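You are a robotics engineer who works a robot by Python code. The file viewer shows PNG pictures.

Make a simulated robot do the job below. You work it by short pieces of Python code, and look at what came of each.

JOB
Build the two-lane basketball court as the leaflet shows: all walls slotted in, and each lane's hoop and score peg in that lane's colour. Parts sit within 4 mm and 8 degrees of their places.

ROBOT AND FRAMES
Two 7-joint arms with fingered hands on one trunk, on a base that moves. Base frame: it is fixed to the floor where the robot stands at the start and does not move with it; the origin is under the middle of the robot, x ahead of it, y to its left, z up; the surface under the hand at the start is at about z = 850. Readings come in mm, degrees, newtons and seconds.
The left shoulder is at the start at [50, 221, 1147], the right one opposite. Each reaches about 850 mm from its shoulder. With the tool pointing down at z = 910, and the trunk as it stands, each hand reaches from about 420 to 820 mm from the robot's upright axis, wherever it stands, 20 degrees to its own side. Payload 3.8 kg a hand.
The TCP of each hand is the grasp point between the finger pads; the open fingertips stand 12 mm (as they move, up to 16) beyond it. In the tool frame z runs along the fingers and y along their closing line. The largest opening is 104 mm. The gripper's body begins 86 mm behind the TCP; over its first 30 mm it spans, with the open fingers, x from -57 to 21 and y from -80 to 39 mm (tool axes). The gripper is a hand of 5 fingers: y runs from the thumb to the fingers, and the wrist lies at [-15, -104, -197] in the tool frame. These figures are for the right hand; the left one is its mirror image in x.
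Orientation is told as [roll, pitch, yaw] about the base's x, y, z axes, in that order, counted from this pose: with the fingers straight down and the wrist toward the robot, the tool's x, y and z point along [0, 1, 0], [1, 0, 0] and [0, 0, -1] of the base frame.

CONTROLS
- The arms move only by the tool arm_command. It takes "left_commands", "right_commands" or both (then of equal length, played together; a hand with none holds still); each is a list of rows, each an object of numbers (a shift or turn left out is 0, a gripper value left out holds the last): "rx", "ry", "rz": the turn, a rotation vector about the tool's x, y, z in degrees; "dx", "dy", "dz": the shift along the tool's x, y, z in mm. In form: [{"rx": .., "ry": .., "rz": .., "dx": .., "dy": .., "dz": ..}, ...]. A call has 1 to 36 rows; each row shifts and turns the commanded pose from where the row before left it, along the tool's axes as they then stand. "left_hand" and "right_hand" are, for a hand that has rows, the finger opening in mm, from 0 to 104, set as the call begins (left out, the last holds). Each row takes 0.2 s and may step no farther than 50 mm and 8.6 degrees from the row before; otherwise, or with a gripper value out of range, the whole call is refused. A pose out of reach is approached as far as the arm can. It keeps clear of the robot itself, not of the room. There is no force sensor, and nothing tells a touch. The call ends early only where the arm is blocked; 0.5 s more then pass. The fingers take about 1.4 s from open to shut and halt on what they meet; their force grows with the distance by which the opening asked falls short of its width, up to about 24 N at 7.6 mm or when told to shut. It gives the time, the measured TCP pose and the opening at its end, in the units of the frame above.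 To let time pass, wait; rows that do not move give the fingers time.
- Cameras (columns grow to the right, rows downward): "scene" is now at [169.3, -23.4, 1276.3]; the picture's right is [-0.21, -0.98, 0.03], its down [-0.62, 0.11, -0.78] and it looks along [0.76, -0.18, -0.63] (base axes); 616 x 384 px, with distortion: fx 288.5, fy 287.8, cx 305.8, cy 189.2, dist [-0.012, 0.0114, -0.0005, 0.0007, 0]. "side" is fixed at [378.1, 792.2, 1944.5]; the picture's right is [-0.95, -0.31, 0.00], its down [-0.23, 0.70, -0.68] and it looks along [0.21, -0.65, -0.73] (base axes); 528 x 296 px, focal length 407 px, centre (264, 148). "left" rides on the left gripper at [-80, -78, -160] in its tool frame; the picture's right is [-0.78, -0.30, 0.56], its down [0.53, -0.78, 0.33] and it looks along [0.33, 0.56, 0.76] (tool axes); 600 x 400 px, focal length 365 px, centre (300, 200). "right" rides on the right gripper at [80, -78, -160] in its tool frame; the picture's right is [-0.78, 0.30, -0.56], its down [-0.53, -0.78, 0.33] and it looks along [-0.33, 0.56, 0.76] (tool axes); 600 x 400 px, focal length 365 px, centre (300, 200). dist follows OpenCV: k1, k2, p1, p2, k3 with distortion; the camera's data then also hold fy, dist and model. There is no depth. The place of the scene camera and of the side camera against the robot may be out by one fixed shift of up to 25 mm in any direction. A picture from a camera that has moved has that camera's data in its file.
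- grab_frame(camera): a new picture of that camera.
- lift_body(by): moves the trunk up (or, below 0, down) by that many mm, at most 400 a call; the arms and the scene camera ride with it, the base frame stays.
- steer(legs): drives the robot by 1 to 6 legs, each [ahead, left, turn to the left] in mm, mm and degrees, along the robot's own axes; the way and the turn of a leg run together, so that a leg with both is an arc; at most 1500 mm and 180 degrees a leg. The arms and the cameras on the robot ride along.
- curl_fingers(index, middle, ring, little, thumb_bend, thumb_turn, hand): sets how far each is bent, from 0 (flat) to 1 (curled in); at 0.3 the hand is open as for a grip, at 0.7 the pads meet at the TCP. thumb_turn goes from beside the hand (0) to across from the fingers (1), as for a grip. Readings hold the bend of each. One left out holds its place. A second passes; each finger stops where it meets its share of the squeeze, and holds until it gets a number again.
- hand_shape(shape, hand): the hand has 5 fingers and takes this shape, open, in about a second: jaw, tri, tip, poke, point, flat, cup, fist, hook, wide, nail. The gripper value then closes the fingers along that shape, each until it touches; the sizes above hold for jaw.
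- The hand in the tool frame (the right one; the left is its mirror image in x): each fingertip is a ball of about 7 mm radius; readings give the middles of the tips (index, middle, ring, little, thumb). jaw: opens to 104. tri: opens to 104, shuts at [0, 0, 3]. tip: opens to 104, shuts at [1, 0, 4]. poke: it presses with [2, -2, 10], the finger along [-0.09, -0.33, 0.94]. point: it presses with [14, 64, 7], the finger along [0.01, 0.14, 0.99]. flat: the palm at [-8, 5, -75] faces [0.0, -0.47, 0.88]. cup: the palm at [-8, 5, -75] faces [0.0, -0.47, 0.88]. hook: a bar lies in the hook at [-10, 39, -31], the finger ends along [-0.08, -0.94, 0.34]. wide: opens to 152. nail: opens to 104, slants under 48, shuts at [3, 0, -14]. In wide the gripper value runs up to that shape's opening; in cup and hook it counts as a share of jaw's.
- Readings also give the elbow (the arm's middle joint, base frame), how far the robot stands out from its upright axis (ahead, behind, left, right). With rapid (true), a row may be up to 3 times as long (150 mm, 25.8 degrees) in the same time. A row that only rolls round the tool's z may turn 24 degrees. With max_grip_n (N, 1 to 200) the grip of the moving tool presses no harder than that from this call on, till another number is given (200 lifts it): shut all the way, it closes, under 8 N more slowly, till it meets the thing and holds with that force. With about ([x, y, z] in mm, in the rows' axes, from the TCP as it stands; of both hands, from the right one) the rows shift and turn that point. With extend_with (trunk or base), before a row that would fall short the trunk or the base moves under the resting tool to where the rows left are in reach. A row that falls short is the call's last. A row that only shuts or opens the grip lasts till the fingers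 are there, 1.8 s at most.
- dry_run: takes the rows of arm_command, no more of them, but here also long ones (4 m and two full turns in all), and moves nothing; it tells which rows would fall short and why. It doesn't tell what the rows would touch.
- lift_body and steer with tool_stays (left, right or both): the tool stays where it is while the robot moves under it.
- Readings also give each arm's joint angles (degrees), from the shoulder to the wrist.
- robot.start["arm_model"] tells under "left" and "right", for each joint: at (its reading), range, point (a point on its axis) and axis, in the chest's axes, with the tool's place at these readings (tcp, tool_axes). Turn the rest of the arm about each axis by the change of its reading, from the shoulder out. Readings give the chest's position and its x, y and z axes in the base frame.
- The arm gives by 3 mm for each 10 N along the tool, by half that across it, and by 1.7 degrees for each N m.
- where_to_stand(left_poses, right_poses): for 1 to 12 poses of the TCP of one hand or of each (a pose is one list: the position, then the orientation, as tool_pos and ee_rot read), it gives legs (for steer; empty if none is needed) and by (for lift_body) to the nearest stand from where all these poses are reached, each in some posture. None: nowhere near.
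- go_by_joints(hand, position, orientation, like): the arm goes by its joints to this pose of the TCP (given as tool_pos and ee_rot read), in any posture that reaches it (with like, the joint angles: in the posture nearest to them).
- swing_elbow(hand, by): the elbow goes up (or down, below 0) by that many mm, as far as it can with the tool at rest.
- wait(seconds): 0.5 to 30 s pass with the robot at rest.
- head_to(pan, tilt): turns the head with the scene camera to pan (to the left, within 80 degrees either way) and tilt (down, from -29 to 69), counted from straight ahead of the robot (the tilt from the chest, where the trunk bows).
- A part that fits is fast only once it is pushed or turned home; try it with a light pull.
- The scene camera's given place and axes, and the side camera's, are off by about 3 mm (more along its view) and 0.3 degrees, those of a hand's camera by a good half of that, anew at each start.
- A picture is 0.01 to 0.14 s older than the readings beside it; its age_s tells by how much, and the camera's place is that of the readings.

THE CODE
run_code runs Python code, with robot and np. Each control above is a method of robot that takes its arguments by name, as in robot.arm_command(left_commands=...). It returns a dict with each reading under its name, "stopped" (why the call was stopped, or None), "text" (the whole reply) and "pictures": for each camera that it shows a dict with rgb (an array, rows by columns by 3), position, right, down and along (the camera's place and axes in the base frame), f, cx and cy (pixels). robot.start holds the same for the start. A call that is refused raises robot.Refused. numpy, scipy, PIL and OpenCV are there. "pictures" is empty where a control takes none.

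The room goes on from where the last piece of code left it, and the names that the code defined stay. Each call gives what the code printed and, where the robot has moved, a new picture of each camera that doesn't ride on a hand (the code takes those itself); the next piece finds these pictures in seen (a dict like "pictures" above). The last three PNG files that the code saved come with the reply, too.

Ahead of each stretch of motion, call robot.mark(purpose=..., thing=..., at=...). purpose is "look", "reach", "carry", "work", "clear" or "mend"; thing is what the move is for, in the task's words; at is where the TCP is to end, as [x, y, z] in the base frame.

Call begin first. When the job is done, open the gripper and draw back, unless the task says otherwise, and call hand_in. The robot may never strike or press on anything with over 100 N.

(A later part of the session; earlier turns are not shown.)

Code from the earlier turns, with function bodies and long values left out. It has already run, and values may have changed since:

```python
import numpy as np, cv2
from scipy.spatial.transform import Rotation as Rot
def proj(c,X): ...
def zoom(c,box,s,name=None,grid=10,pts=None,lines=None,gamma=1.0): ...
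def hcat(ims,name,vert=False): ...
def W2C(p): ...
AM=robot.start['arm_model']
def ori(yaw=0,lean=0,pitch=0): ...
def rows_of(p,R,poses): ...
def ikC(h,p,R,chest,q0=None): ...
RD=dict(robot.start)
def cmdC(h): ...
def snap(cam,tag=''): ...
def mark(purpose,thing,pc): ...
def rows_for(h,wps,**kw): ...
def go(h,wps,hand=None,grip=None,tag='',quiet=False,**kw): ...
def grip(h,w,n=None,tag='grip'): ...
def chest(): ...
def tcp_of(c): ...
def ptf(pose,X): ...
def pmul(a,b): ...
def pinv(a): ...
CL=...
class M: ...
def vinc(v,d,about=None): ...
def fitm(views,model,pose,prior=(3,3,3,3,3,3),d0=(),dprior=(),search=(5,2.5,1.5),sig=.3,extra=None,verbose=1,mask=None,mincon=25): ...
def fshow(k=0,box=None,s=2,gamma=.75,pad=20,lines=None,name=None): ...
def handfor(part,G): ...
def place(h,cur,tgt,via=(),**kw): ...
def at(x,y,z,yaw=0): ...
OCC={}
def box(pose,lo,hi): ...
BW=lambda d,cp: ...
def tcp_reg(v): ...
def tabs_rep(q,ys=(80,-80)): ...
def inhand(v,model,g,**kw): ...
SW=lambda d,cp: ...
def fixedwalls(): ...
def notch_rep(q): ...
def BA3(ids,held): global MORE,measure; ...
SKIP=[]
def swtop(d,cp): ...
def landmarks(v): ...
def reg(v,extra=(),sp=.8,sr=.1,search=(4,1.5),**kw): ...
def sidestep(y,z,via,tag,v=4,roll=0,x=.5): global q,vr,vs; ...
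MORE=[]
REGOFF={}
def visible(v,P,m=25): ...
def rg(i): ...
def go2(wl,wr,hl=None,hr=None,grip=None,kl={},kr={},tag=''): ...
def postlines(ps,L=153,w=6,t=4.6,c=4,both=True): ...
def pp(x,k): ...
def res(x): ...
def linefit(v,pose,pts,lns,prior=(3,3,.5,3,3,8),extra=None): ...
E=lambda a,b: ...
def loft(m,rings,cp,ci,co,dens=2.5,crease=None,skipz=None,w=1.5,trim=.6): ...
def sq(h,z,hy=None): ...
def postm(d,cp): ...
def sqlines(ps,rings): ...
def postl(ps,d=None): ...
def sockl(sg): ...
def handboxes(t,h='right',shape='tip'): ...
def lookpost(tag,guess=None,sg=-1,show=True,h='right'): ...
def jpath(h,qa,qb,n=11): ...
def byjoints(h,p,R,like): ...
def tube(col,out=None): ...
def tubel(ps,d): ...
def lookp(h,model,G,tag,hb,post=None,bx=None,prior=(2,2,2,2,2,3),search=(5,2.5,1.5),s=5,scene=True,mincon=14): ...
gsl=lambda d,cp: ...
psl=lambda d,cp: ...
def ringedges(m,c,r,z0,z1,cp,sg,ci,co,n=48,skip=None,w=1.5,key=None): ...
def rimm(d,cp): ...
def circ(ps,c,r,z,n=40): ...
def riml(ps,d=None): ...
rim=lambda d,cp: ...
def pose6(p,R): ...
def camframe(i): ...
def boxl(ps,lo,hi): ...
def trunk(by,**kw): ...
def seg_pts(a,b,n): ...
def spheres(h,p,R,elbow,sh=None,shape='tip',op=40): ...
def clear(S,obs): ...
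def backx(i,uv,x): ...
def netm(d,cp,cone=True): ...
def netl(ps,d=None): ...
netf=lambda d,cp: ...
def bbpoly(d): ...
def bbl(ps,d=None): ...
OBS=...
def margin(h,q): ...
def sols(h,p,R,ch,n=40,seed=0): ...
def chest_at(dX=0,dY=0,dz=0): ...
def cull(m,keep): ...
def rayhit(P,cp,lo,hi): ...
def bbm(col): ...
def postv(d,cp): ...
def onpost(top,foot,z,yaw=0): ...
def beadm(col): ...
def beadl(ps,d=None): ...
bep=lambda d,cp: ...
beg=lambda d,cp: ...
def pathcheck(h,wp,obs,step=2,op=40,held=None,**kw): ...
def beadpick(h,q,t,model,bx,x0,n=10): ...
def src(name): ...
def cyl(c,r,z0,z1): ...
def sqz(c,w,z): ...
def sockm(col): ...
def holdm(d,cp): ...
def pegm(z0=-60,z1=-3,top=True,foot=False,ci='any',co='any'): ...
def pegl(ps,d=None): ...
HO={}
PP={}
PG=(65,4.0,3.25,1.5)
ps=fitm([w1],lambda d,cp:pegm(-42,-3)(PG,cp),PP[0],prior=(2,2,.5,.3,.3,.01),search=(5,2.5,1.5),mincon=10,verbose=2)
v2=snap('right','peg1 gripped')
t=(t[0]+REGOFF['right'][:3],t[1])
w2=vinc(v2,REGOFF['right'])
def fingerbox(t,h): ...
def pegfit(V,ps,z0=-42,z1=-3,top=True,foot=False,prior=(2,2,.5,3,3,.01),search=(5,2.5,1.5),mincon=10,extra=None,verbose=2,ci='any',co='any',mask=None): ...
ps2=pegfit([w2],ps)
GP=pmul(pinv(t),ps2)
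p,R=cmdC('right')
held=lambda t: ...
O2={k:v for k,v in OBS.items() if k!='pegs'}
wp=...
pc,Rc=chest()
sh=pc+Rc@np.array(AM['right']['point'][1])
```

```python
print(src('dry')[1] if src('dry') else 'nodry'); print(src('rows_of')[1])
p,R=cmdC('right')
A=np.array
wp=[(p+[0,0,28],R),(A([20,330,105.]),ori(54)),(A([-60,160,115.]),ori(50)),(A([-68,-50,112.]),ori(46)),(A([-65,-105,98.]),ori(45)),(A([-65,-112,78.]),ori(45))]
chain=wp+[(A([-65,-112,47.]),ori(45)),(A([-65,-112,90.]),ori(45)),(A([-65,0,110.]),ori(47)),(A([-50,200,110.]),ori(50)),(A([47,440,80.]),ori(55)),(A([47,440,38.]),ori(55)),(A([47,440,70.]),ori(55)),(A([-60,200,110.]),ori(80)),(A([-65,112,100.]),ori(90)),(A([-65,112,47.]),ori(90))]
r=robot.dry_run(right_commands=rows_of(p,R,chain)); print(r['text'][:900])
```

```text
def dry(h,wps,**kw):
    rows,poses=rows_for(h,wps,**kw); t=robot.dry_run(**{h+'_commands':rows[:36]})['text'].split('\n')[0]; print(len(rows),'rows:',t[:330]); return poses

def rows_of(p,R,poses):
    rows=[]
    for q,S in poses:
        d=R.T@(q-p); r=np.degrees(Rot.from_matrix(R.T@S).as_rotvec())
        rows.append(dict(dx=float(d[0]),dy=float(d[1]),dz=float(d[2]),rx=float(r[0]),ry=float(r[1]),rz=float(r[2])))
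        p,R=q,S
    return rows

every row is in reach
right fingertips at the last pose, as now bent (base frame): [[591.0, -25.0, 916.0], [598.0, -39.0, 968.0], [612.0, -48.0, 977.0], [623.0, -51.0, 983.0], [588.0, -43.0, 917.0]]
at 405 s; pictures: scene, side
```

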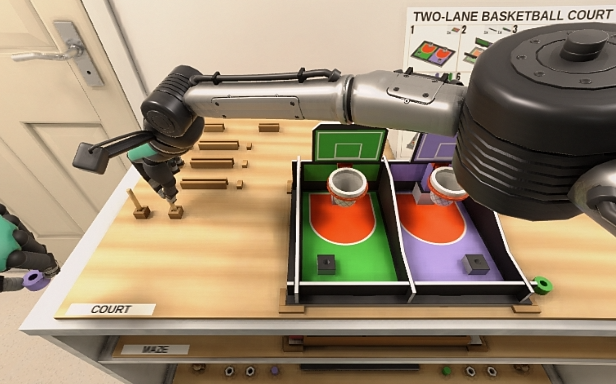

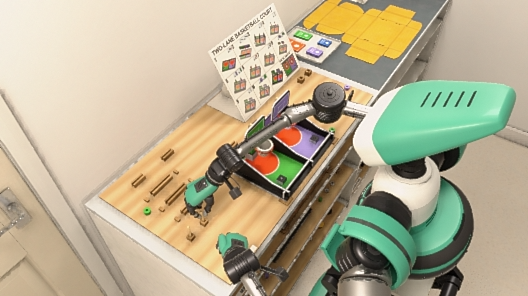

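```python
wp=[(p+[0,0,42],R),(A([15,325,106.]),ori(54)),(A([-60,160,115.]),ori(50)),(A([-68,-50,112.]),ori(46)),(A([-65,-105,98.]),ori(45)),(A([-65,-112,76.]),ori(45))]
rows,poses=rows_for('right',wp,v=40,v0=.15,acc=.2); print([tuple(q_[0].round(1)) for q_ in poses[:5]],len(rows))
mark('carry','score peg',wp[-1][0])
go('right',wp,v=40,v0=.15,acc=.2)
print(RD['right_joint angles'])
v=snap('right','peg1 over socket'); s=snap('scene','peg1 over socket')
u=proj(s,[(-65,-112,40)])[0]
hcat([zoom(v,(190,220,330,350),5,None,0),zoom(s,(u[0]-40,u[1]-50,u[0]+40,u[1]+40),7,None,0)],'a.png')
```

```text
[(np.float64(47.5), np.float64(378.8), np.float64(44.3)), (np.float64(47.3), np.float64(378.4), np.float64(57.8)), (np.float64(43.3), np.float64(371.9), np.float64(77.4)), (np.float64(31.1), np.float64(351.7), np.float64(93.3)), (np.float64(14.0), np.float64(321.3), np.float64(104.2))] 19
 r at [ -63.8 -113.    74.9] rpy [-0.1 -0.1 45. ] | meas-cmd [ 1.2 -1.  -1.1] [-0.   -0.14 -0.04] w 5.0 t 409.1 
[100.3, 93.1, -93.1, 128.4, 96.6, -53.0, -12.2]
at 409 s; pictures: scene, side, a.png
```

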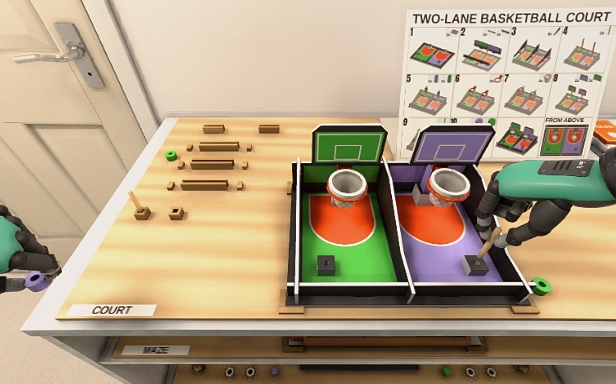

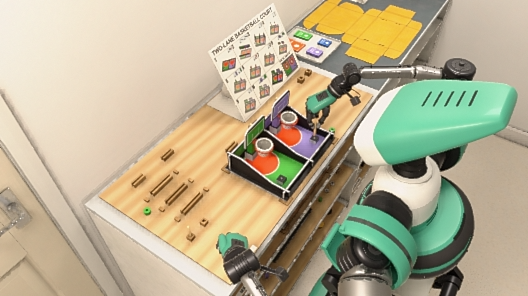

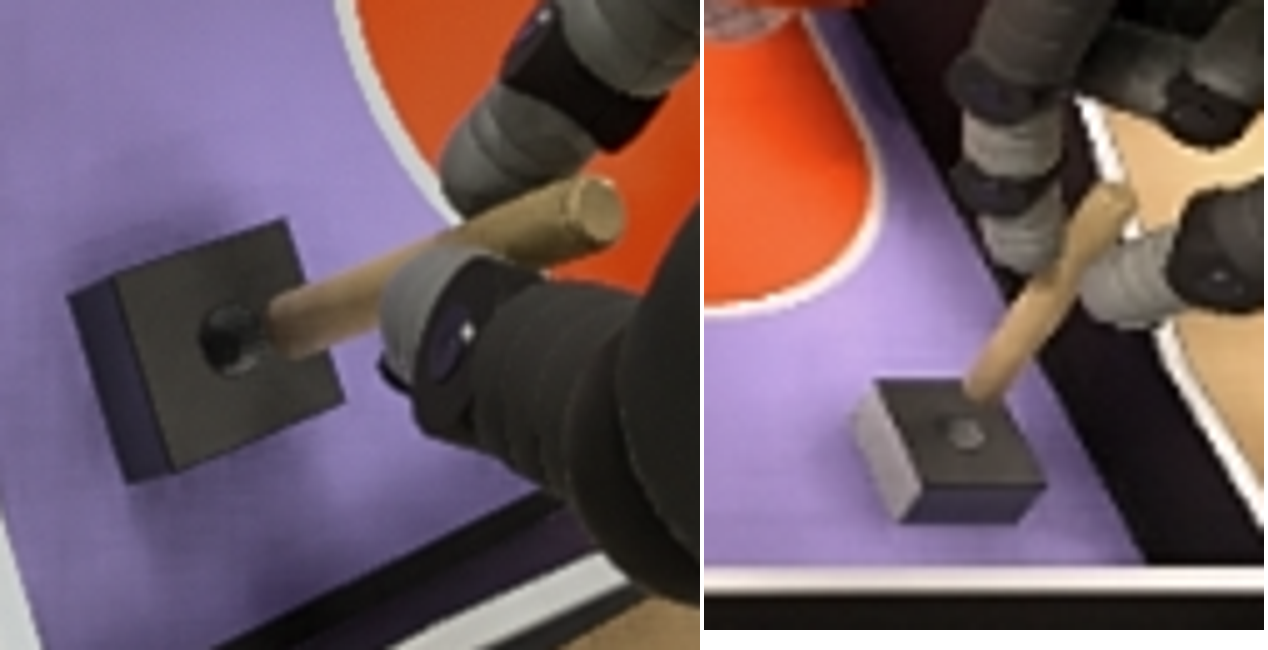

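```python
CL['peg']=lambda c:(c[...,0]>c[...,2]+14)&(c[...,1]>.55*c[...,0])&(c[...,0]>=c[...,1])
SKD=(16,13,4.25); SKP={'green':A([-64.9,111.9,0]),'purple':A([-64.9,-111.9,0])}
def segmask(v,a,b,r):
    ua,ub=proj(v,[a,b]); rp=r*v['f']/np.linalg.norm((A(a)+A(b))/2-v['position'])
    def f(uv):
        t=np.clip((uv-ua)@(ub-ua)/((ub-ua)@(ub-ua)+1e-9),0,1); return np.linalg.norm(uv-(ua+t[:,None]*(ub-ua)),axis=1)>rp
    return f
def pegm2(zs,top=True,foot=True):
    def f(d,cp):
        L,r,re,ch=PG if not len(d) else (d[0],)+PG[1:]; m=M(); az=np.arctan2(cp[1],cp[0]); b=np.arccos(min(.99,r/np.hypot(cp[0],cp[1])))
        for sg in(1,-1):
            u=np.array([np.cos(az+sg*b),np.sin(az+sg*b),0])
            for z0,z1 in zs: m.seg(u*r+[0,0,z0],u*r+[0,0,z1],max(2,int((z1-z0)/2)),-u,'peg','any',1.25)
        if top: m.arc((0,0,0),re+.1,np.degrees(az)+110,np.degrees(az)+250,8,1,'peg','any',1.25)
        if foot: m.arc((0,0,-L+ch),r,np.degrees(az)-70,np.degrees(az)+70,10,1,'peg','any',1.25)
        return m.done()
    return f
def onsock(v,col,pegps,verbose=1):
    """shift a registered view so that the socket lies at its nominal place"""
    M0=list(MORE); MORE[:]=M0+([box(pegps,(-4,-4,-65),(4,4,0))] if pegps is not None else []); SKIP[:]=['sock']
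    def mm(d,cp):
        m=sockm(col)(SKD,cp); m.fixed=True; return m
    ps=fitm([v],mm,(SKP[col],np.eye(3)),prior=(1,1,.01,.01,.01,.01),search=(3,2,1.2),mincon=9,verbose=0); SKIP[:]=[]; MORE[:]=M0
    o=dict(v); o['position']=v['position']-(ps[0]-SKP[col])
    if verbose: print('  socket off',v['cam'],(ps[0]-SKP[col]).round(2),'n',len(fitm.last[3][0][0]))
    return o
def lookpeg(h,col,G,tag,zs=((-63,-50),(-50,-37),(-12,-3)),foot=True,fitL=False,search=(6,3,1.5),pics=None,prior=(2,2,1.5,3,3,.01),bx=(200,235,320,335)):
    v,s_=pics or (snap(h,tag),snap('scene',tag)); t=tcp_of(v); t=(t[0]+REGOFF[h][:3],t[1]); g=pmul(t,G)
    MORE[:]=[box(g,(-4,-4,-65),(4,4,0))]+handboxes(t,h)
    w=reg(v,sp=1.3,sr=.12,search=(6,3,1.5)); ws=reg(s_,sp=1.0,sr=.15,search=(6,3,1.5),verbose=False)
    g=pmul(tcp_reg(w),G); MORE[:]=[]
    w=onsock(w,col,g); ws=onsock(ws,col,g); t=tcp_reg(w); g=pmul(t,G)
    tp=A(RD[h+'_fingertips']); th=ptf(t,tp[4]); mk=segmask(w,th,ptf(t,tp[4]+[0,-16,-20]),9.5)
    SKIP[:]=['sock']
    r=fitm([w,ws],pegm2(zs,True,foot),g,prior=prior,search=search,mincon=14,mask=mk,verbose=2,**(dict(d0=(PG[0],),dprior=(1.5,)) if fitL else {})); SKIP[:]=[]
    q_=r[0] if fitL else r
    lookpeg.G=pmul(pinv(t),q_); lookpeg.v=(w,ws); lookpeg.pics=(v,s_)
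    print('foot',ptf(q_,(0,0,-PG[0])).round(2),'in hand top',lookpeg.G[0].round(2),'foot',ptf(lookpeg.G,(0,0,-PG[0])).round(2))
    L=[circ((SKP[col],np.eye(3)),(0,0),4.25,16)]
    hcat([fshow(0,box=bx,s=6,lines=L),fshow(1,s=10,pad=10,lines=L)],'a.png'); return q_
G0=(A([1.,0,-16.5]),np.diag([1,-1,-1.])@np.eye(3))
G0=(A([1.,0,-16.5]),ori(45).T)
qp=lookpeg('right','purple',G0,'',fitL=True,pics=(v,s))
```

```text
reg #298 right [ 0.1  -0.4   0.93 -0.07  0.02 -0.01] sd [0.39 0.51 0.33 0.1  0.08 0.05] n [91] rms 0.09
  socket off right [ 0.16  0.07 -0.  ] n 104
  socket off scene [ 0.14  0.04 -0.  ] n 119
fit [ -61.68 -111.77   92.2 ] [-0.97  0.88 -0.05] d [65.56] sd [0.19 0.09 0.23 0.14 0.3  0.01 0.42] n [43, 47]
  #298 0:6/0.6 2:4/0.4 3:6/0.1 4:6/0.7 5:4/-0.0 6:8/0.0 7:9/-0.1
  #299 0:6/0.4 1:6/0.0 2:3/0.0 3:6/0.2 4:6/0.0 5:4/0.0 6:8/0.1 7:8/-0.0
foot [ -62.68 -112.87   27.22] in hand top [ -0.13   1.05 -16.08] foot [-0.05 -0.55 48.9 ]
at 409 s; pictures: a.png
```

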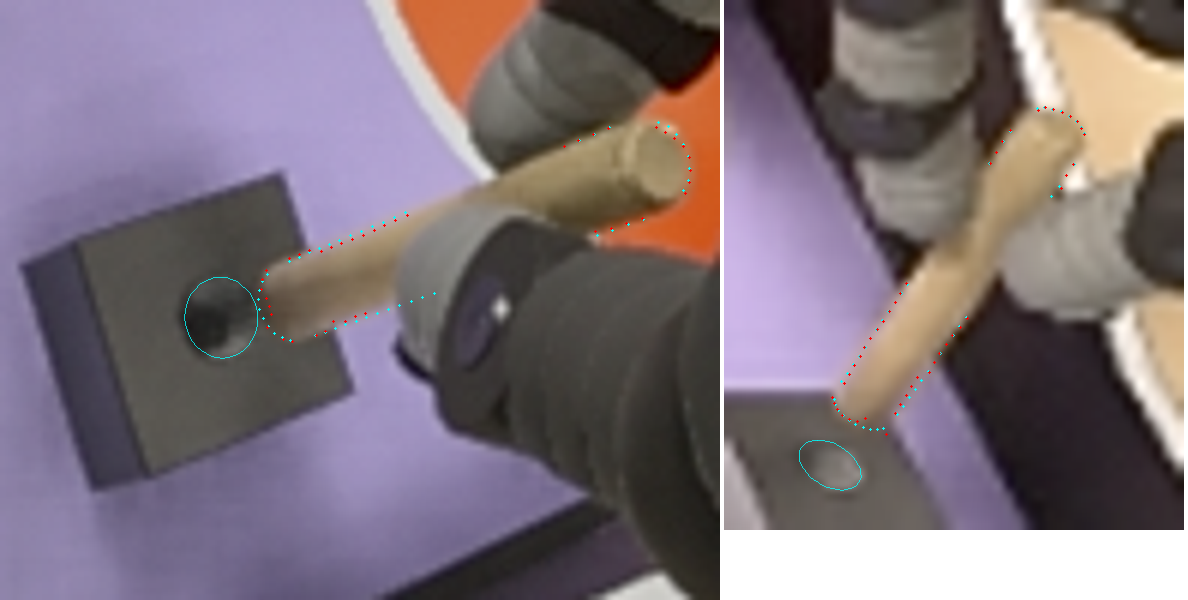

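```python
GP=lookpeg.G
def upright(ps):
    u=ps[1][:,2]; return Rot.from_rotvec(np.cross(u,[0,0,1])).as_matrix()@ps[1]
def pegat(col,zf,ps,dxy=(0,0)): return (SKP[col]+[dxy[0],dxy[1],zf+PG[0]],upright(ps))
tg=pegat('purple',18,qp)
place('right',qp,tg,v=6)
qp=lookpeg('right','purple',GP,'peg1 at hole',search=(4,2.5,1.5),prior=(1,1,.6,1,1,.01))
```

```text
r at [ -67.6 -111.9   67.4] rpy [-0.1 -1.  45.1] | meas-cmd [ 0.4 -0.1  0.7] [-0.33  0.1   0.05] w 5.0 t 410.3 
reg #300 right [ 0.52  0.28 -0.05 -0.02  0.   -0.05] sd [0.4  0.43 0.34 0.08 0.08 0.06] n [87] rms 0.08
  socket off right [ 0.22  0.08 -0.  ] n 88
  socket off scene [ 0.12  0.03 -0.  ] n 101
fit [ -65.28 -111.66   84.  ] [-0.08  0.32  0.02]  sd [0.18 0.07 0.2  0.11 0.2  0.01] n [40, 45]
  #300 0:6/-0.2 2:4/0.4 3:6/-0.2 4:6/0.8 5:4/0.0 6:8/0.3 7:6/-0.1
  #301 0:6/-0.1 1:5/0.3 2:3/0.4 3:6/-0.0 4:6/-0.0 5:4/-0.0 6:8/-0.1 7:7/0.1
foot [ -65.65 -111.75   19.  ] in hand top [ -0.14   1.03 -16.04] foot [ 0.03 -0.4  48.94]
at 410 s; pictures: scene, side, a.png
```

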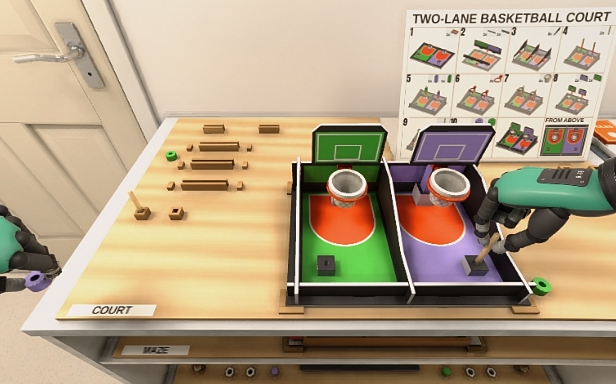

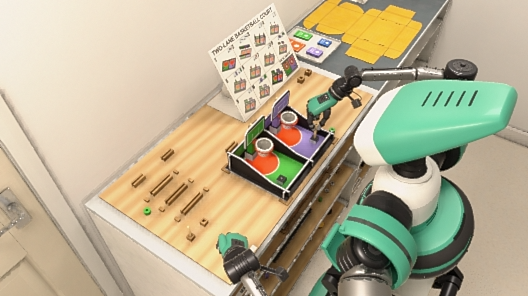

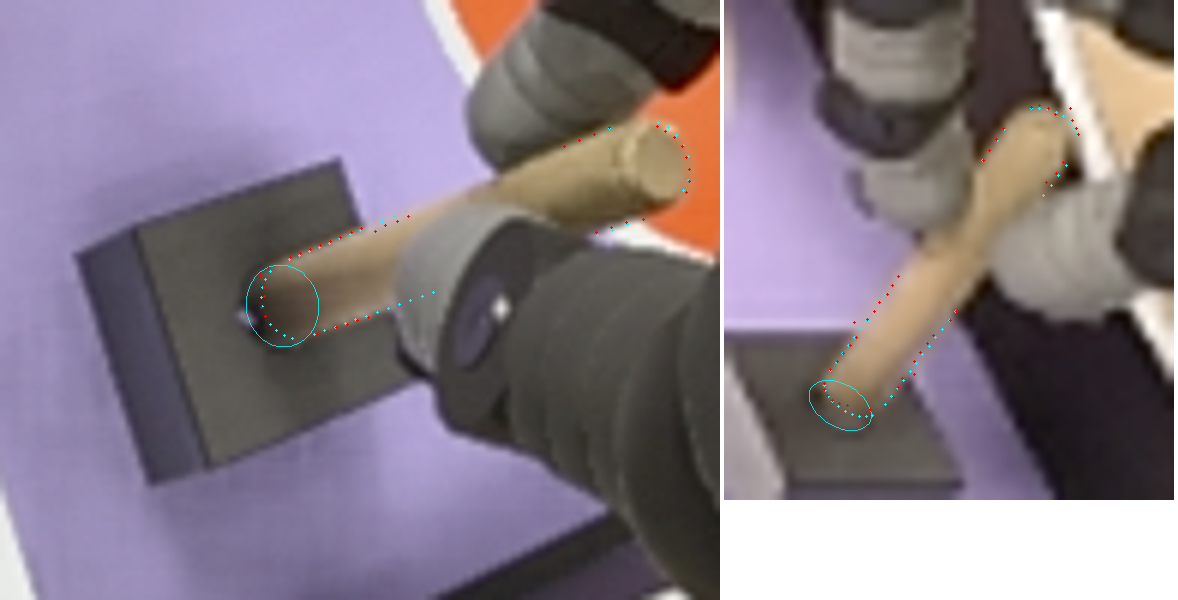

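```python
GP=lookpeg.G
G_=pmul(pinv(cmdC('right')),qp); mark('work','score peg',handfor(pegat('purple',0,qp),G_)[0])
place('right',qp,pegat('purple',11.5,qp),via=[pegat('purple',17.5,qp)],v=3,blend=.7,v0=.5,v1=.6)
qp=lookpeg('right','purple',GP,'peg1 in hole',zs=((-57,-37),(-12,-3)),foot=False,search=(4,2.5,1.5),prior=(1,1,1,2,2,.01))
```

```text
r at [ -66.4 -111.5   59.1] rpy [ 0.  -1.7 45. ] | meas-cmd [ 1.1  0.6 -0.1] [ 0.16 -0.   -0.04] w 5.0 t 411.5 
reg #302 right [ 1.51  0.54  0.93 -0.07 -0.03  0.03] sd [0.47 0.49 0.6  0.1  0.09 0.07] n [83] rms 0.08
  socket off right [ 0.32  0.14 -0.  ] n 90
  socket off scene [ 0.1   0.03 -0.  ] n 103
fit [ -64.34 -111.44   76.26] [-0.01  0.38  0.04]  sd [0.22 0.1  0.27 0.14 0.34 0.01] n [30, 32]
  #302 0:4/-0.2 1:4/0.3 2:10/-0.1 3:4/0.1 4:8/0.1
  #303 0:7/0.1 1:3/0.3 2:10/0.0 3:4/-0.0 4:8/-0.1
foot [ -64.77 -111.45   11.26] in hand top [ -0.18   1.33 -15.93] foot [ 0.08 -0.87 49.03]
at 412 s; pictures: scene, side, a.png
```

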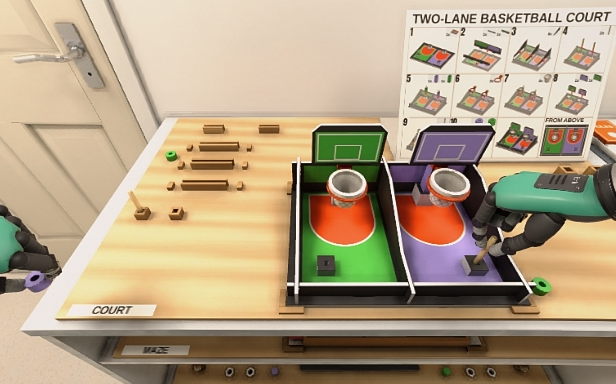

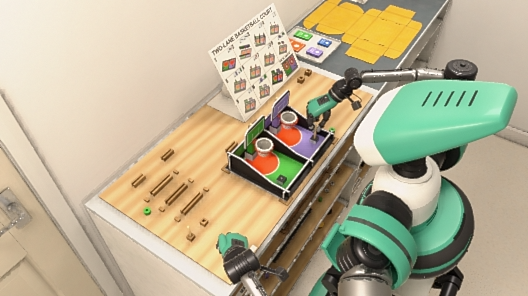

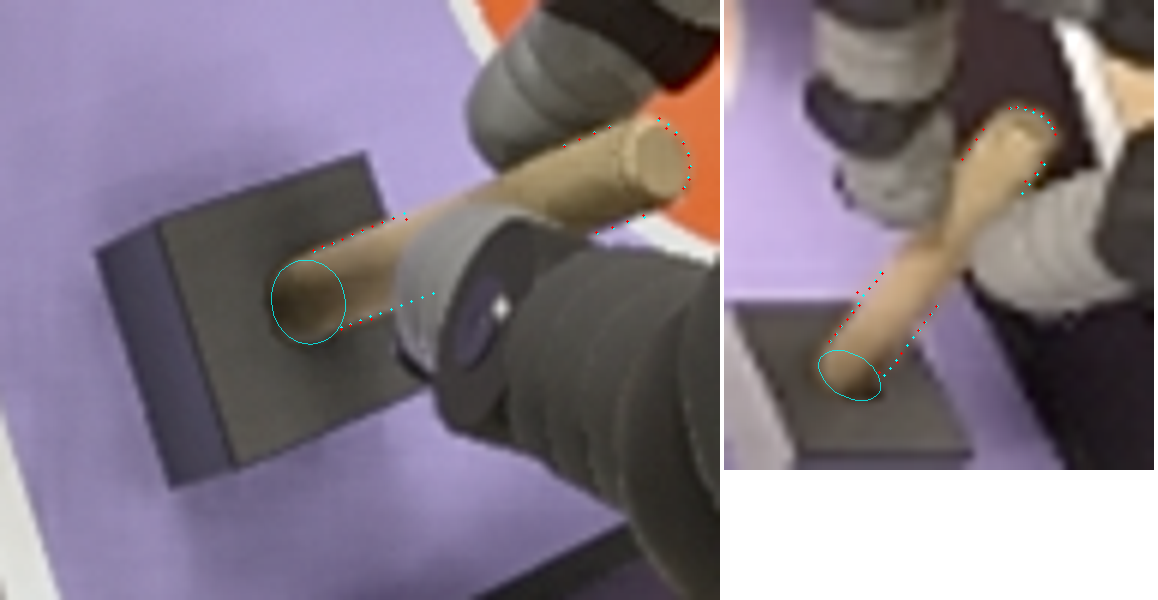

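```python
GP=lookpeg.G
place('right',qp,pegat('purple',-1.8,qp,dxy=(0,.2)),v=5,v0=.5,v1=.4)
qp=lookpeg('right','purple',GP,'peg1 home',zs=((-46,-33),(-12,-3)),foot=False,search=(5,2.5,1.5),prior=(1,1,2,2,2,.01))
```

```text
r at [ -67.2 -112.8   47.3] rpy [-0.2 -2.1 45.1] | meas-cmd [ 0.7 -0.5  1.1] [ 0.29 -0.05  0.05] w 5.2 t 413.0 
reg #304 right [ 1.79  0.27 -0.16 -0.01 -0.05 -0.03] sd [0.59 0.41 0.55 0.08 0.1  0.07] n [75] rms 0.09
  socket off right [ 0.19  0.15 -0.  ] n 86
  socket off scene [ 0.02  0.06 -0.  ] n 103
fit [ -64.   -112.     65.02] [0.52 0.8  0.01]  sd [0.27 0.1  0.32 0.2  0.49 0.01] n [17, 26]
  #304 1:1/0.5 2:4/0.0 3:4/-0.1 4:8/0.1
  #305 0:4/0.0 1:4/0.3 2:6/0.0 3:4/0.1 4:8/-0.2
foot [ -64.9  -111.41    0.03] in hand top [ -0.76   1.75 -16.7 ] foot [ 0.73 -0.81 48.23]
at 413 s; pictures: scene, side, a.png
```

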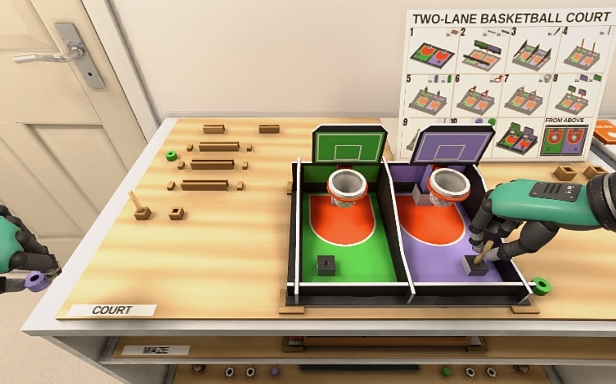

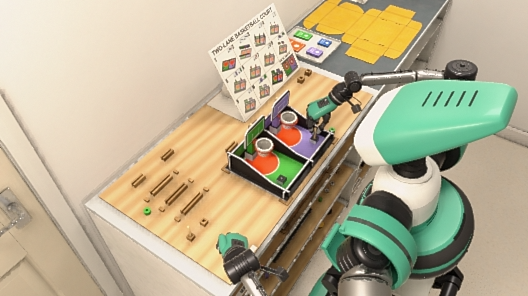

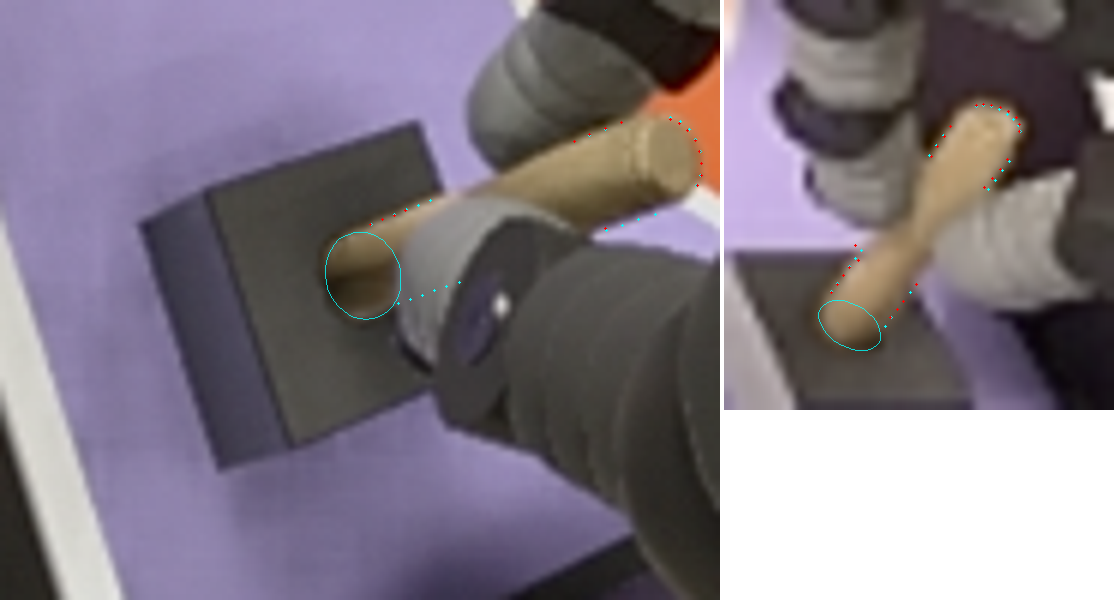

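```python
qpp=qp
OBS['ppeg']=[box(qp,(-4,-4,-50),(4,4,0))]; OCC['ppeg']=(304,OBS['ppeg']); OBS['pegs']=[OBS['pegs'][1]]; OBS['fw']=OCC['fw'][1]
def armboxes(h,op=20):
    p_,R_=cmdC(h); pc,Rc=chest(); sh=pc+Rc@A(AM[h]['point'][1]); el=W2C(A(RD[h+'_elbow']))
    return [box(at(*c),(-r*.85,)*3,(r*.85,)*3) for _,c,r in spheres(h,p_,R_,el,sh,op=op)]
O2=dict(OBS); O2['L']=armboxes('left')
p,R=cmdC('right')
wp=[(p+[0,0,45],R),(A([-66,-20,108.]),ori(47)),(A([-50,200,110.]),ori(51)),(A([38,425,100.]),ori(55)),(A([45.6,440.3,80.]),ori(55)),(A([45.6,440.3,38.5]),ori(55))]
pathcheck('right',wp,O2,step=1,op=26,v=42,v0=.2,v1=.12,acc=.22)
```

```text
[ -68. -112.   54.] [-422. -362.  278.] ppeg:3(hand) prim:20(hand) fw:22(hand) pnet:24(hand) s1:25(hand) pboard:68(
[ -68. -111.   72.] [-422. -362.  281.] ppeg:5(hand) pnet:28(hand) prim:28(hand) fw:36(hand) s1:38(hand) pboard:67(
[-68. -96.  92.] [-412. -362.  281.] ppeg:19(hand) pnet:36(hand) prim:41(hand) fw:54(hand) s1:63(hand) pboard:66
[-67. -62. 100.] [-384. -359.  277.] ppeg:38(hand) pnet:42(hand) prim:42(hand) s2:62(hand) fw:63(hand) pboard:64
[-66. -21. 107.] [-346. -351.  272.] pnet:48(hand) s2:51(hand) prim:54(hand) gnet:61(hand) grim:61(hand) pboard:
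[-63.  20. 108.] [-308. -337.  267.] grim:41(hand) gnet:43(hand) s2:60(hand) gboard:63(hand) pboard:65(hand) pne
[-60.  61. 109.] [-270. -316.  264.] grim:37(hand) gnet:39(hand) gboard:58(hand) fw:73(hand) s2:74(hand) gpost:7
[-57. 102. 109.] [-235. -290.  261.] grim:36(hand) gnet:38(hand) gboard:54(hand) s3:60(hand) gpost:70(hand) fw:7
[-54. 143. 109.] [-204. -259.  260.] gboard:50(hand) gnet:50(hand) s3:50(hand) grim:54(hand) fw:77(hand) gpost:8
[-51. 184. 110.] [-178. -224.  260.] gboard:60(hand) s3:60(hand) grim:75(hand) gnet:75(hand) fw:79(hand) gpost:1
[-41. 224. 109.] [-159. -187.  261.] s3:72(hand) gboard:83(hand) fw:92(hand) grim:99(hand) gnet:103(hand) bw:127
[-26. 262. 107.] [-145. -149.  261.] s3:97(hand) gboard:106(hand) fw:118(hand) grim:124(hand) gnet:129(hand) bw:
[-11. 301. 106.] [-137. -110.  262.] pegs:120(hand) s3:126(hand) L:126(hand) gboard:128(hand) fw:150(hand) bw:15
[  4. 339. 104.] [-134.  -69.  263.] pegs:83(hand) L:110(hand) gboard:143(fore) s3:156(hand) ppeg:157(fore) pboa
[ 19. 377. 102.] [-137.  -25.  264.] pegs:50(hand) L:88(cam) gboard:141(fore) pboard:161(fore) pnet:162(fore) gn
[ 34. 416.  99.] [-148.   23.  266.] pegs:32(hand) L:65(cam) gboard:145(fore) gnet:165(fore) grim:169(fore) gpos
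[ 44. 437.  80.] [-161.   54.  260.] pegs:13(hand) L:48(cam) gboard:146(fore) gnet:163(fore) grim:167(fore) gpos
[ 46. 440.  57.] [-164.   59.  254.] pegs:-2(hand) L:39(cam) gboard:142(fore) gnet:155(fore) grim:158(fore) gpos
[ 46. 440.  43.] [-164.   59.  254.] pegs:-2(hand) L:30(cam) gboard:139(fore) gnet:151(fore) grim:154(fore) s3:1
[ 46. 440.  38.] [-164.   59.  251.] pegs:-2(hand) L:26(cam) gboard:138(fore) gnet:148(fore) grim:151(fore) s3:1
20 every row is in reach
at 413 s; pictures: scene, side
```

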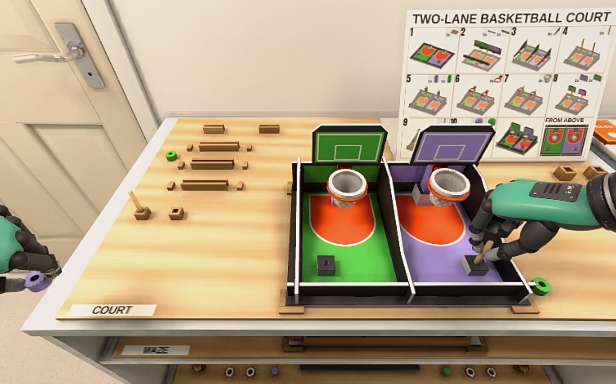

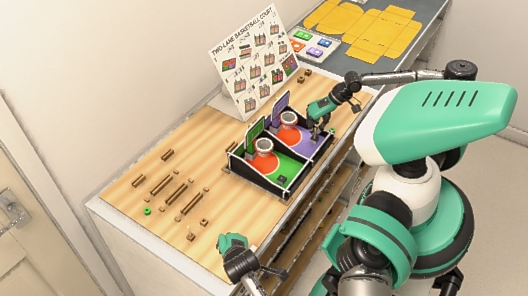

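```python
wp=[(p+[0,0,48],R),(A([-66,-20,108.]),ori(48)),(A([-50,200,110.]),ori(55)),(A([36,422,106.]),ori(64)),(A([45.6,440.3,90.]),ori(65)),(A([45.6,440.3,38.5]),ori(65))]
kw=dict(v=42,v0=.2,v1=.12,acc=.16,blend=22)
rows,poses=rows_for('right',wp,**kw); print(len(rows),[q_[0].round(1).tolist() for q_ in poses[:4]+poses[-6:]])
pc,Rc=chest(); sh=pc+Rc@A(AM['right']['point'][1]); q_,e_,pts=ikC('right',wp[-1][0],wp[-1][1],chest(),RD['right_joint angles']); print(e_,clear(spheres('right',*wp[-1],pts[3],sh,op=28),O2))
txt=robot.dry_run(right_commands=rows)['text'].split('\n')[0]; print(txt)
if txt.startswith('every'):
    mark('clear','score peg',p+[0,0,48]); grip('right',28)
    mark('reach','score peg',wp[-1][0]); go('right',wp,**kw)
    v1=snap('right','peg2 open'); t=tcp_of(v1); t=(t[0]+REGOFF['right'][:3],t[1]); w1=vinc(v1,REGOFF['right']); MORE[:]=[]
    ps=pegfit([w1],PP[1],prior=(2,2,.5,.3,.3,.01))
    print('pinch point in hand',((ptf(ps,(0,0,-20))-t[0])@t[1]).round(2))
    fshow(0,box=(210,220,330,340),s=6,lines=pegl(ps),name='a.png')
```

```text
22 [[-67.9, -112.3, 54.1], [-67.9, -112.3, 68.5], [-67.8, -107.8, 88.3], [-67.3, -83.5, 98.5], [31.2, 409.4, 105.9], [42.4, 434.2, 94.6], [45.6, 440.2, 72.0], [45.6, 440.3, 54.5], [45.6, 440.3, 43.3], [45.6, 440.3, 38.5]]
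2.934005943998594 pegs:0(hand) L:40(cam) gboard:131(fore) gnet:144(fore) grim:147(fore) gpost:164(fore)
every row is in reach
grip r at [ -67.2 -112.6   46.6] rpy [-0.2 -2.1 45.1] | meas-cmd [ 0.8 -0.3  0.4] [ 0.29 -0.05  0.05] w 28.8 t 414.7 
   tips [[-0.4, 21.1, 3.8], [-9.2, -3.9, -48.3], [-25.4, -5.7, -56.9], [-37.6, -6.9, -63.2], [0.2, -21.0, 3.5]] [0.59, 0.93, 0.96, 0.97, 0.59, 1.0]
 r at [ 47.1 438.4  37.9] rpy [ 0.2 -0.1 65.1] | meas-cmd [ 1.5 -1.9 -0.6] [0.18 0.14 0.06] w 29.5 t 419.5 
fit [ 51.82 440.64  50.94] [ 0.68 -0.06 -0.  ]  sd [1.23 0.4  1.63 0.27 0.3  0.01] n [44]
  #306 0:5/0.7 1:5/-0.1 2:5/0.1 3:4/-0.1 4:4/0.5 5:5/-0.2 6:16/0.0
pinch point in hand [-2.18  2.05  7.18]
at 420 s; pictures: scene, side, a.png
```

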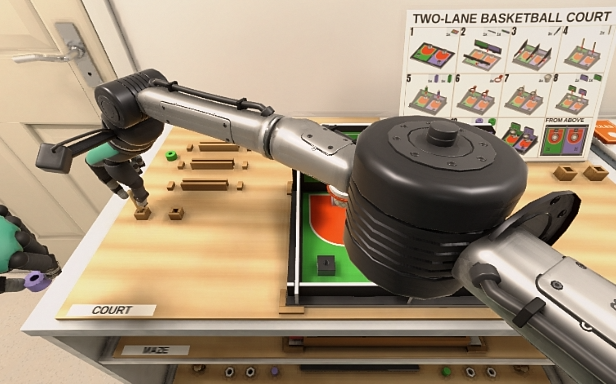

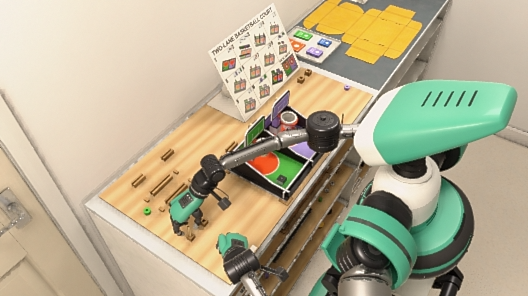

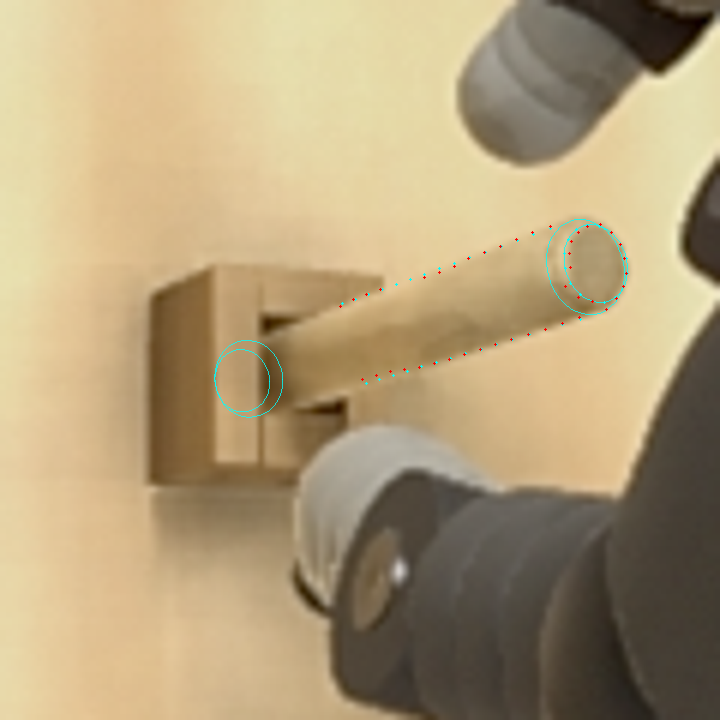

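```python
ps=pegfit([w1],(A([49,440.5,55.3]),np.eye(3)),prior=(3,3,.02,.3,.3,.01))
c=((ptf(ps,(0,0,-20))-t[0])@t[1]); print('pinch point in hand',c.round(2))
if abs(c[0]-.3)<1.8 and abs(c[1])<2:
    grip('right',0,10)
    v2=snap('right','peg2 gripped'); zoom(v2,(210,220,330,340),6,'a.png',0)
    p,R=cmdC('right')
    O2={k:v for k,v in OBS.items() if k!='pegs'}; O2['L']=armboxes('left')
    wp=[(p+[0,0,42],R),(A([22,385,106.]),ori(68)),(A([-60,190,112.]),ori(84)),(A([-65,120,100.]),ori(90)),(A([-65,112,74.]),ori(90))]
    pathcheck('right',wp,O2,step=1,op=8,held=held,v=40,v0=.15,acc=.2)
```

```text
fit [ 48.53 439.56  55.3 ] [ 0.63 -0.02 -0.  ]  sd [0.13 0.09 0.02 0.3  0.3  0.01] n [45]
  #306 0:5/0.8 1:5/0.1 2:5/0.3 3:5/0.3 4:4/0.8 5:5/0.1 6:16/0.1
pinch point in hand [ 0.36 -0.33  2.82]
grip r at [ 46.1 440.3  39.5] rpy [ 0.2 -0.1 65.1] | meas-cmd [0.5 0.  1. ] [0.18 0.14 0.06] w 0.0 t 421.4 
   tips [[2.2, 2.2, 2.7], [-9.2, -4.2, -52.4], [-25.4, -7.7, -60.8], [-36.2, -8.5, -66.2], [0.0, -8.2, 2.8]] [0.71, 0.96, 0.98, 0.99, 0.69, 1.0]
[ 46. 440.  44.] [-164.   59.  255.] L:44(cam) gboard:133(fore) gnet:147(fore) grim:150(fore) gpost:166(fore) s3
[ 45. 440.  57.] [-163.   59.  263.] L:54(cam) gboard:138(fore) gnet:155(fore) grim:159(fore) gpost:170(fore) s3
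[ 43. 434.  77.] [-160.   52.  264.] L:62(cam) gboard:140(fore) gnet:160(fore) grim:163(fore) gpost:171(fore) s3
[ 34. 413.  93.] [-148.   21.  270.] L:82(cam) gboard:137(fore) gnet:161(fore) gpost:164(fore) grim:165(fore) pb
[ 21. 382. 104.] [-138.  -21.  272.] L:98(hand) gboard:133(fore) gpost:161(fore) gnet:164(fore) pboard:165(fore)
[  6. 347. 107.] [-134.  -61.  270.] L:98(hand) gboard:130(fore) pboard:155(fore) s3:158(hand) gpost:159(fore) p
[ -8. 313. 108.] [-136.  -99.  266.] L:110(hand) gboard:122(wrist) s3:133(hand) pboard:148(fore) grim:154(hand) 
[-23. 278. 109.] [-142. -134.  262.] gboard:109(hand) s3:111(hand) grim:126(hand) gnet:128(hand) L:129(hand) fw:
[-38. 243. 110.] [-152. -168.  258.] s3:84(peg) gboard:95(hand) fw:102(peg) grim:104(hand) gnet:104(hand) gpost:
[-52. 209. 111.] [-166. -201.  255.] s3:54(peg) fw:71(peg) gboard:87(hand) grim:87(hand) gnet:89(hand) gpost:128
[-61. 172. 109.] [-184. -230.  250.] s3:25(peg) fw:50(peg) grim:68(hand) gnet:70(hand) gboard:81(hand) gpost:114
[-63. 143. 104.] [-199. -251.  246.] s3:19(peg) fw:45(peg) grim:55(hand) gnet:59(hand) gboard:71(hand) gpost:103
[-65. 123.  93.] [-211. -264.  241.] s3:28(peg) fw:39(peg) gnet:46(hand) grim:47(hand) gboard:67(hand) gpost:96(
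[-65. 115.  81.] [-218. -270.  236.] gnet:33(hand) grim:33(hand) s3:34(peg) fw:35(peg) gboard:66(hand) gpost:92(
[-65. 112.  74.] [-220. -272.  234.] grim:27(hand) gnet:27(hand) fw:35(peg) s3:36(peg) gboard:67(hand) gpost:90(
15 every row is in reach
at 421 s; pictures: scene, side, a.png
```

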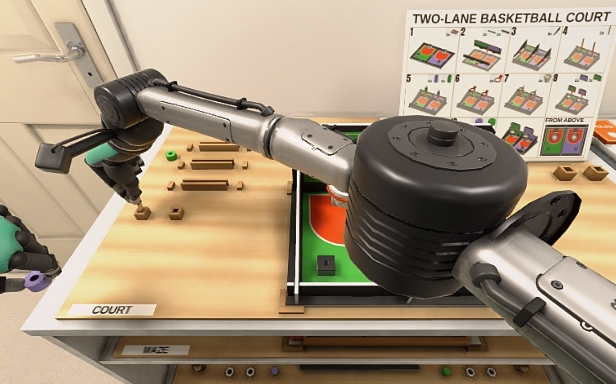

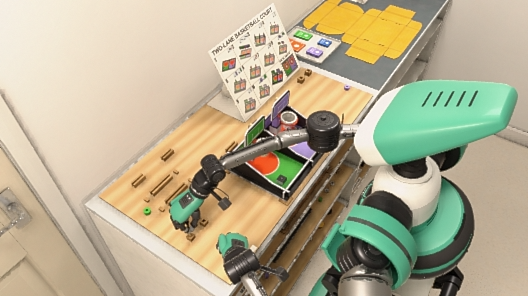

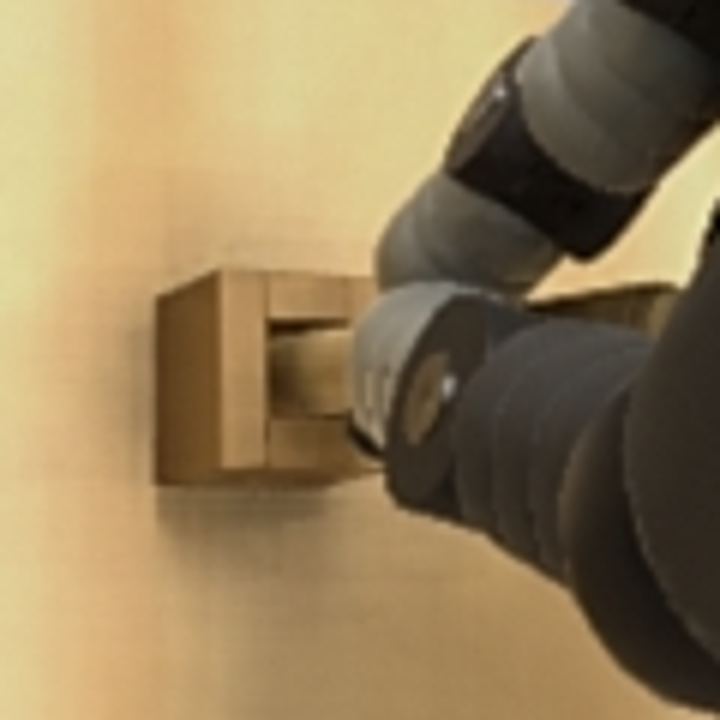

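```python
mark('mend','score peg',cmdC('right')[0])
grip('right',26)
v1=snap('right','peg2 open again'); t=tcp_of(v1); t=(t[0]+REGOFF['right'][:3],t[1]); w1=vinc(v1,REGOFF['right']); MORE[:]=[]
tp=A(RD['right_fingertips'])
def ball(v,c,r):
    u=(c-v['position']); u/=np.linalg.norm(u); a=np.cross(u,[0,0,1]); a/=np.linalg.norm(a); b=np.cross(u,a); return [c+r*(np.cos(x)*a+np.sin(x)*b) for x in np.linspace(0,2*np.pi,41)]
zoom(w1,(210,210,340,340),7,'a.png',0,lines=[ball(w1,ptf(t,tp[0]),7),ball(w1,ptf(t,tp[4]),7)]+pegl(ps))
s=snap('scene','peg2'); u=proj(s,[(47,440,30)])[0]; zoom(s,(u[0]-30,u[1]-40,u[0]+30,u[1]+30),9,'b.png',0)
```

```text
grip r at [ 46.6 438.9  38.6] rpy [ 0.2 -0.1 65.1] | meas-cmd [ 1.  -1.4  0.1] [0.18 0.14 0.06] w 27.4 t 422.6 
   tips [[0.0, 20.6, 4.8], [-9.1, -4.0, -46.6], [-25.3, -6.8, -56.4], [-36.5, -9.3, -62.0], [-0.1, -21.1, 3.2]] [0.6, 0.93, 0.95, 0.97, 0.59, 1.0]
at 423 s; pictures: scene, side, a.png, b.png
```

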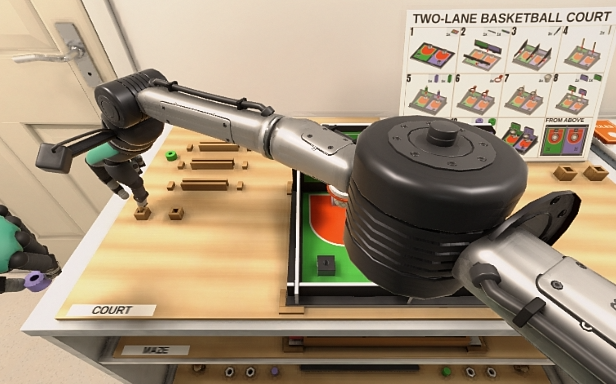

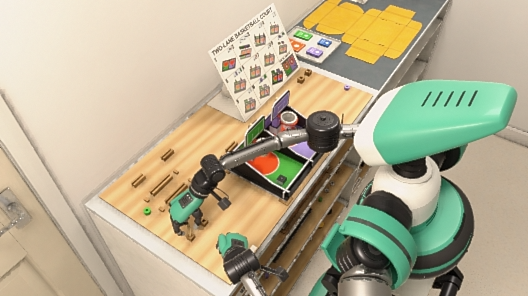

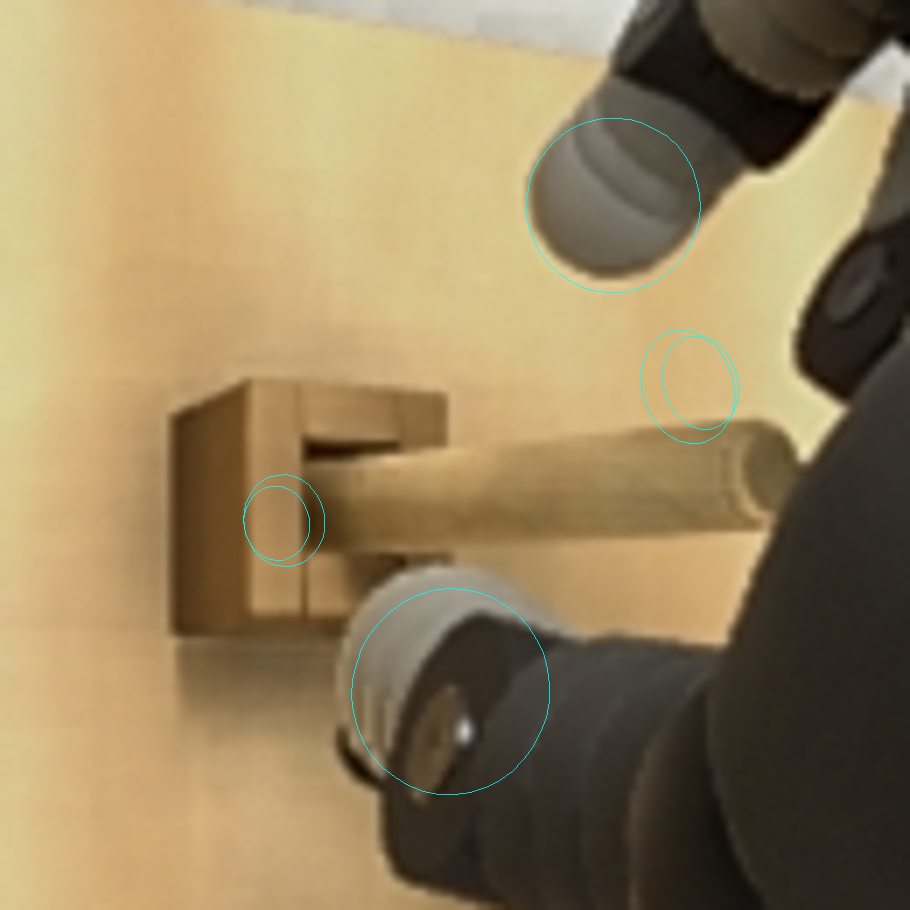

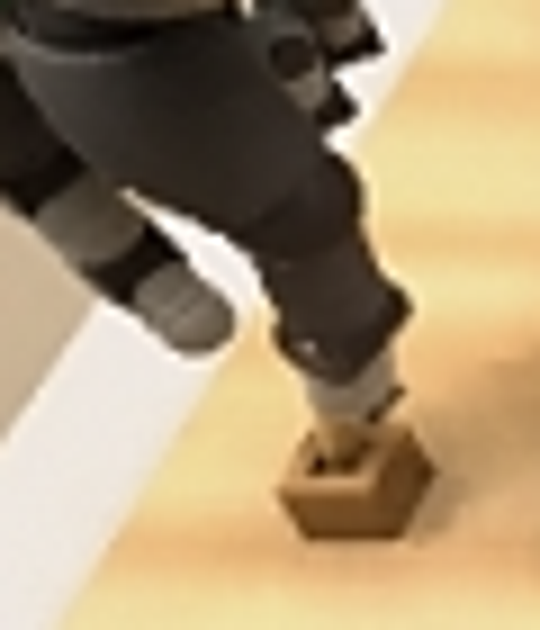

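```python
upx=proj(w1,[(48.5,439.5,4),(55,433,54)])
def msk(uv,up=upx):
    a,b=up; t_=np.clip((uv-a)@(b-a)/((b-a)@(b-a)),0,1); return (np.linalg.norm(uv-(a+t_[:,None]*(b-a)),axis=1)>8)&(np.linalg.norm(uv-[274,309],axis=1)>19)
ho=fitm([w1],lambda d,cp:holdm((15,9.6,4.75),cp),HO[1],prior=(3,3,.01,.01,.01,1),search=(5,3,1.5),mincon=14,mask=msk)
a=fshow(0,box=(225,250,335,310),s=6)
c=ho[0]; u=A([.1,-.1,1]); u/=np.linalg.norm(u)
g=(c+[0,0,7.5]+u*57.3,Rot.from_rotvec(np.cross([0,0,1],u)).as_matrix())
ex=lambda ps:np.r_[(ptf(ps,(0,0,-57.3))-c-[0,0,7.7])/[.15,.15,.15]]
mk=lambda uv:(np.linalg.norm(uv-[274,309],axis=1)>19)&(uv[:,0]+.6*(uv[:,1]-278)<322.5)
ps=pegfit([w1],g,z0=-44,prior=(3,3,1,3,3,.01),extra=ex,mask=mk,search=(5,3,1.5))
b=fshow(0,box=(225,250,335,310),s=6,lines=pegl(ps)); hcat([a,b],'a.png')
print('pinch point in hand',((ptf(ps,(0,0,-20))-t[0])@t[1]).round(2),'axis in hand',(ps[1][:,2]@t[1]).round(3))
```

```text
fit [ 47.89 439.86  -9.5 ] [-0.    0.    0.15]  sd [0.05 0.05 0.01 0.01 0.01 0.4 ] n [69]
fit [ 55.19 433.82  54.68] [6.22 7.33 0.34]  sd [0.17 0.09 0.17 0.2  0.24 0.01] n [39]
  #308 0:5/0.7 1:5/0.5 2:5/0.1 3:5/-0.1 4:5/0.5 5:5/0.2 6:9/0.2
pinch point in hand [-5.73 -2.05  3.4 ] axis in hand [-0.16 -0.04 -0.99]
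at 423 s; pictures: a.png
```

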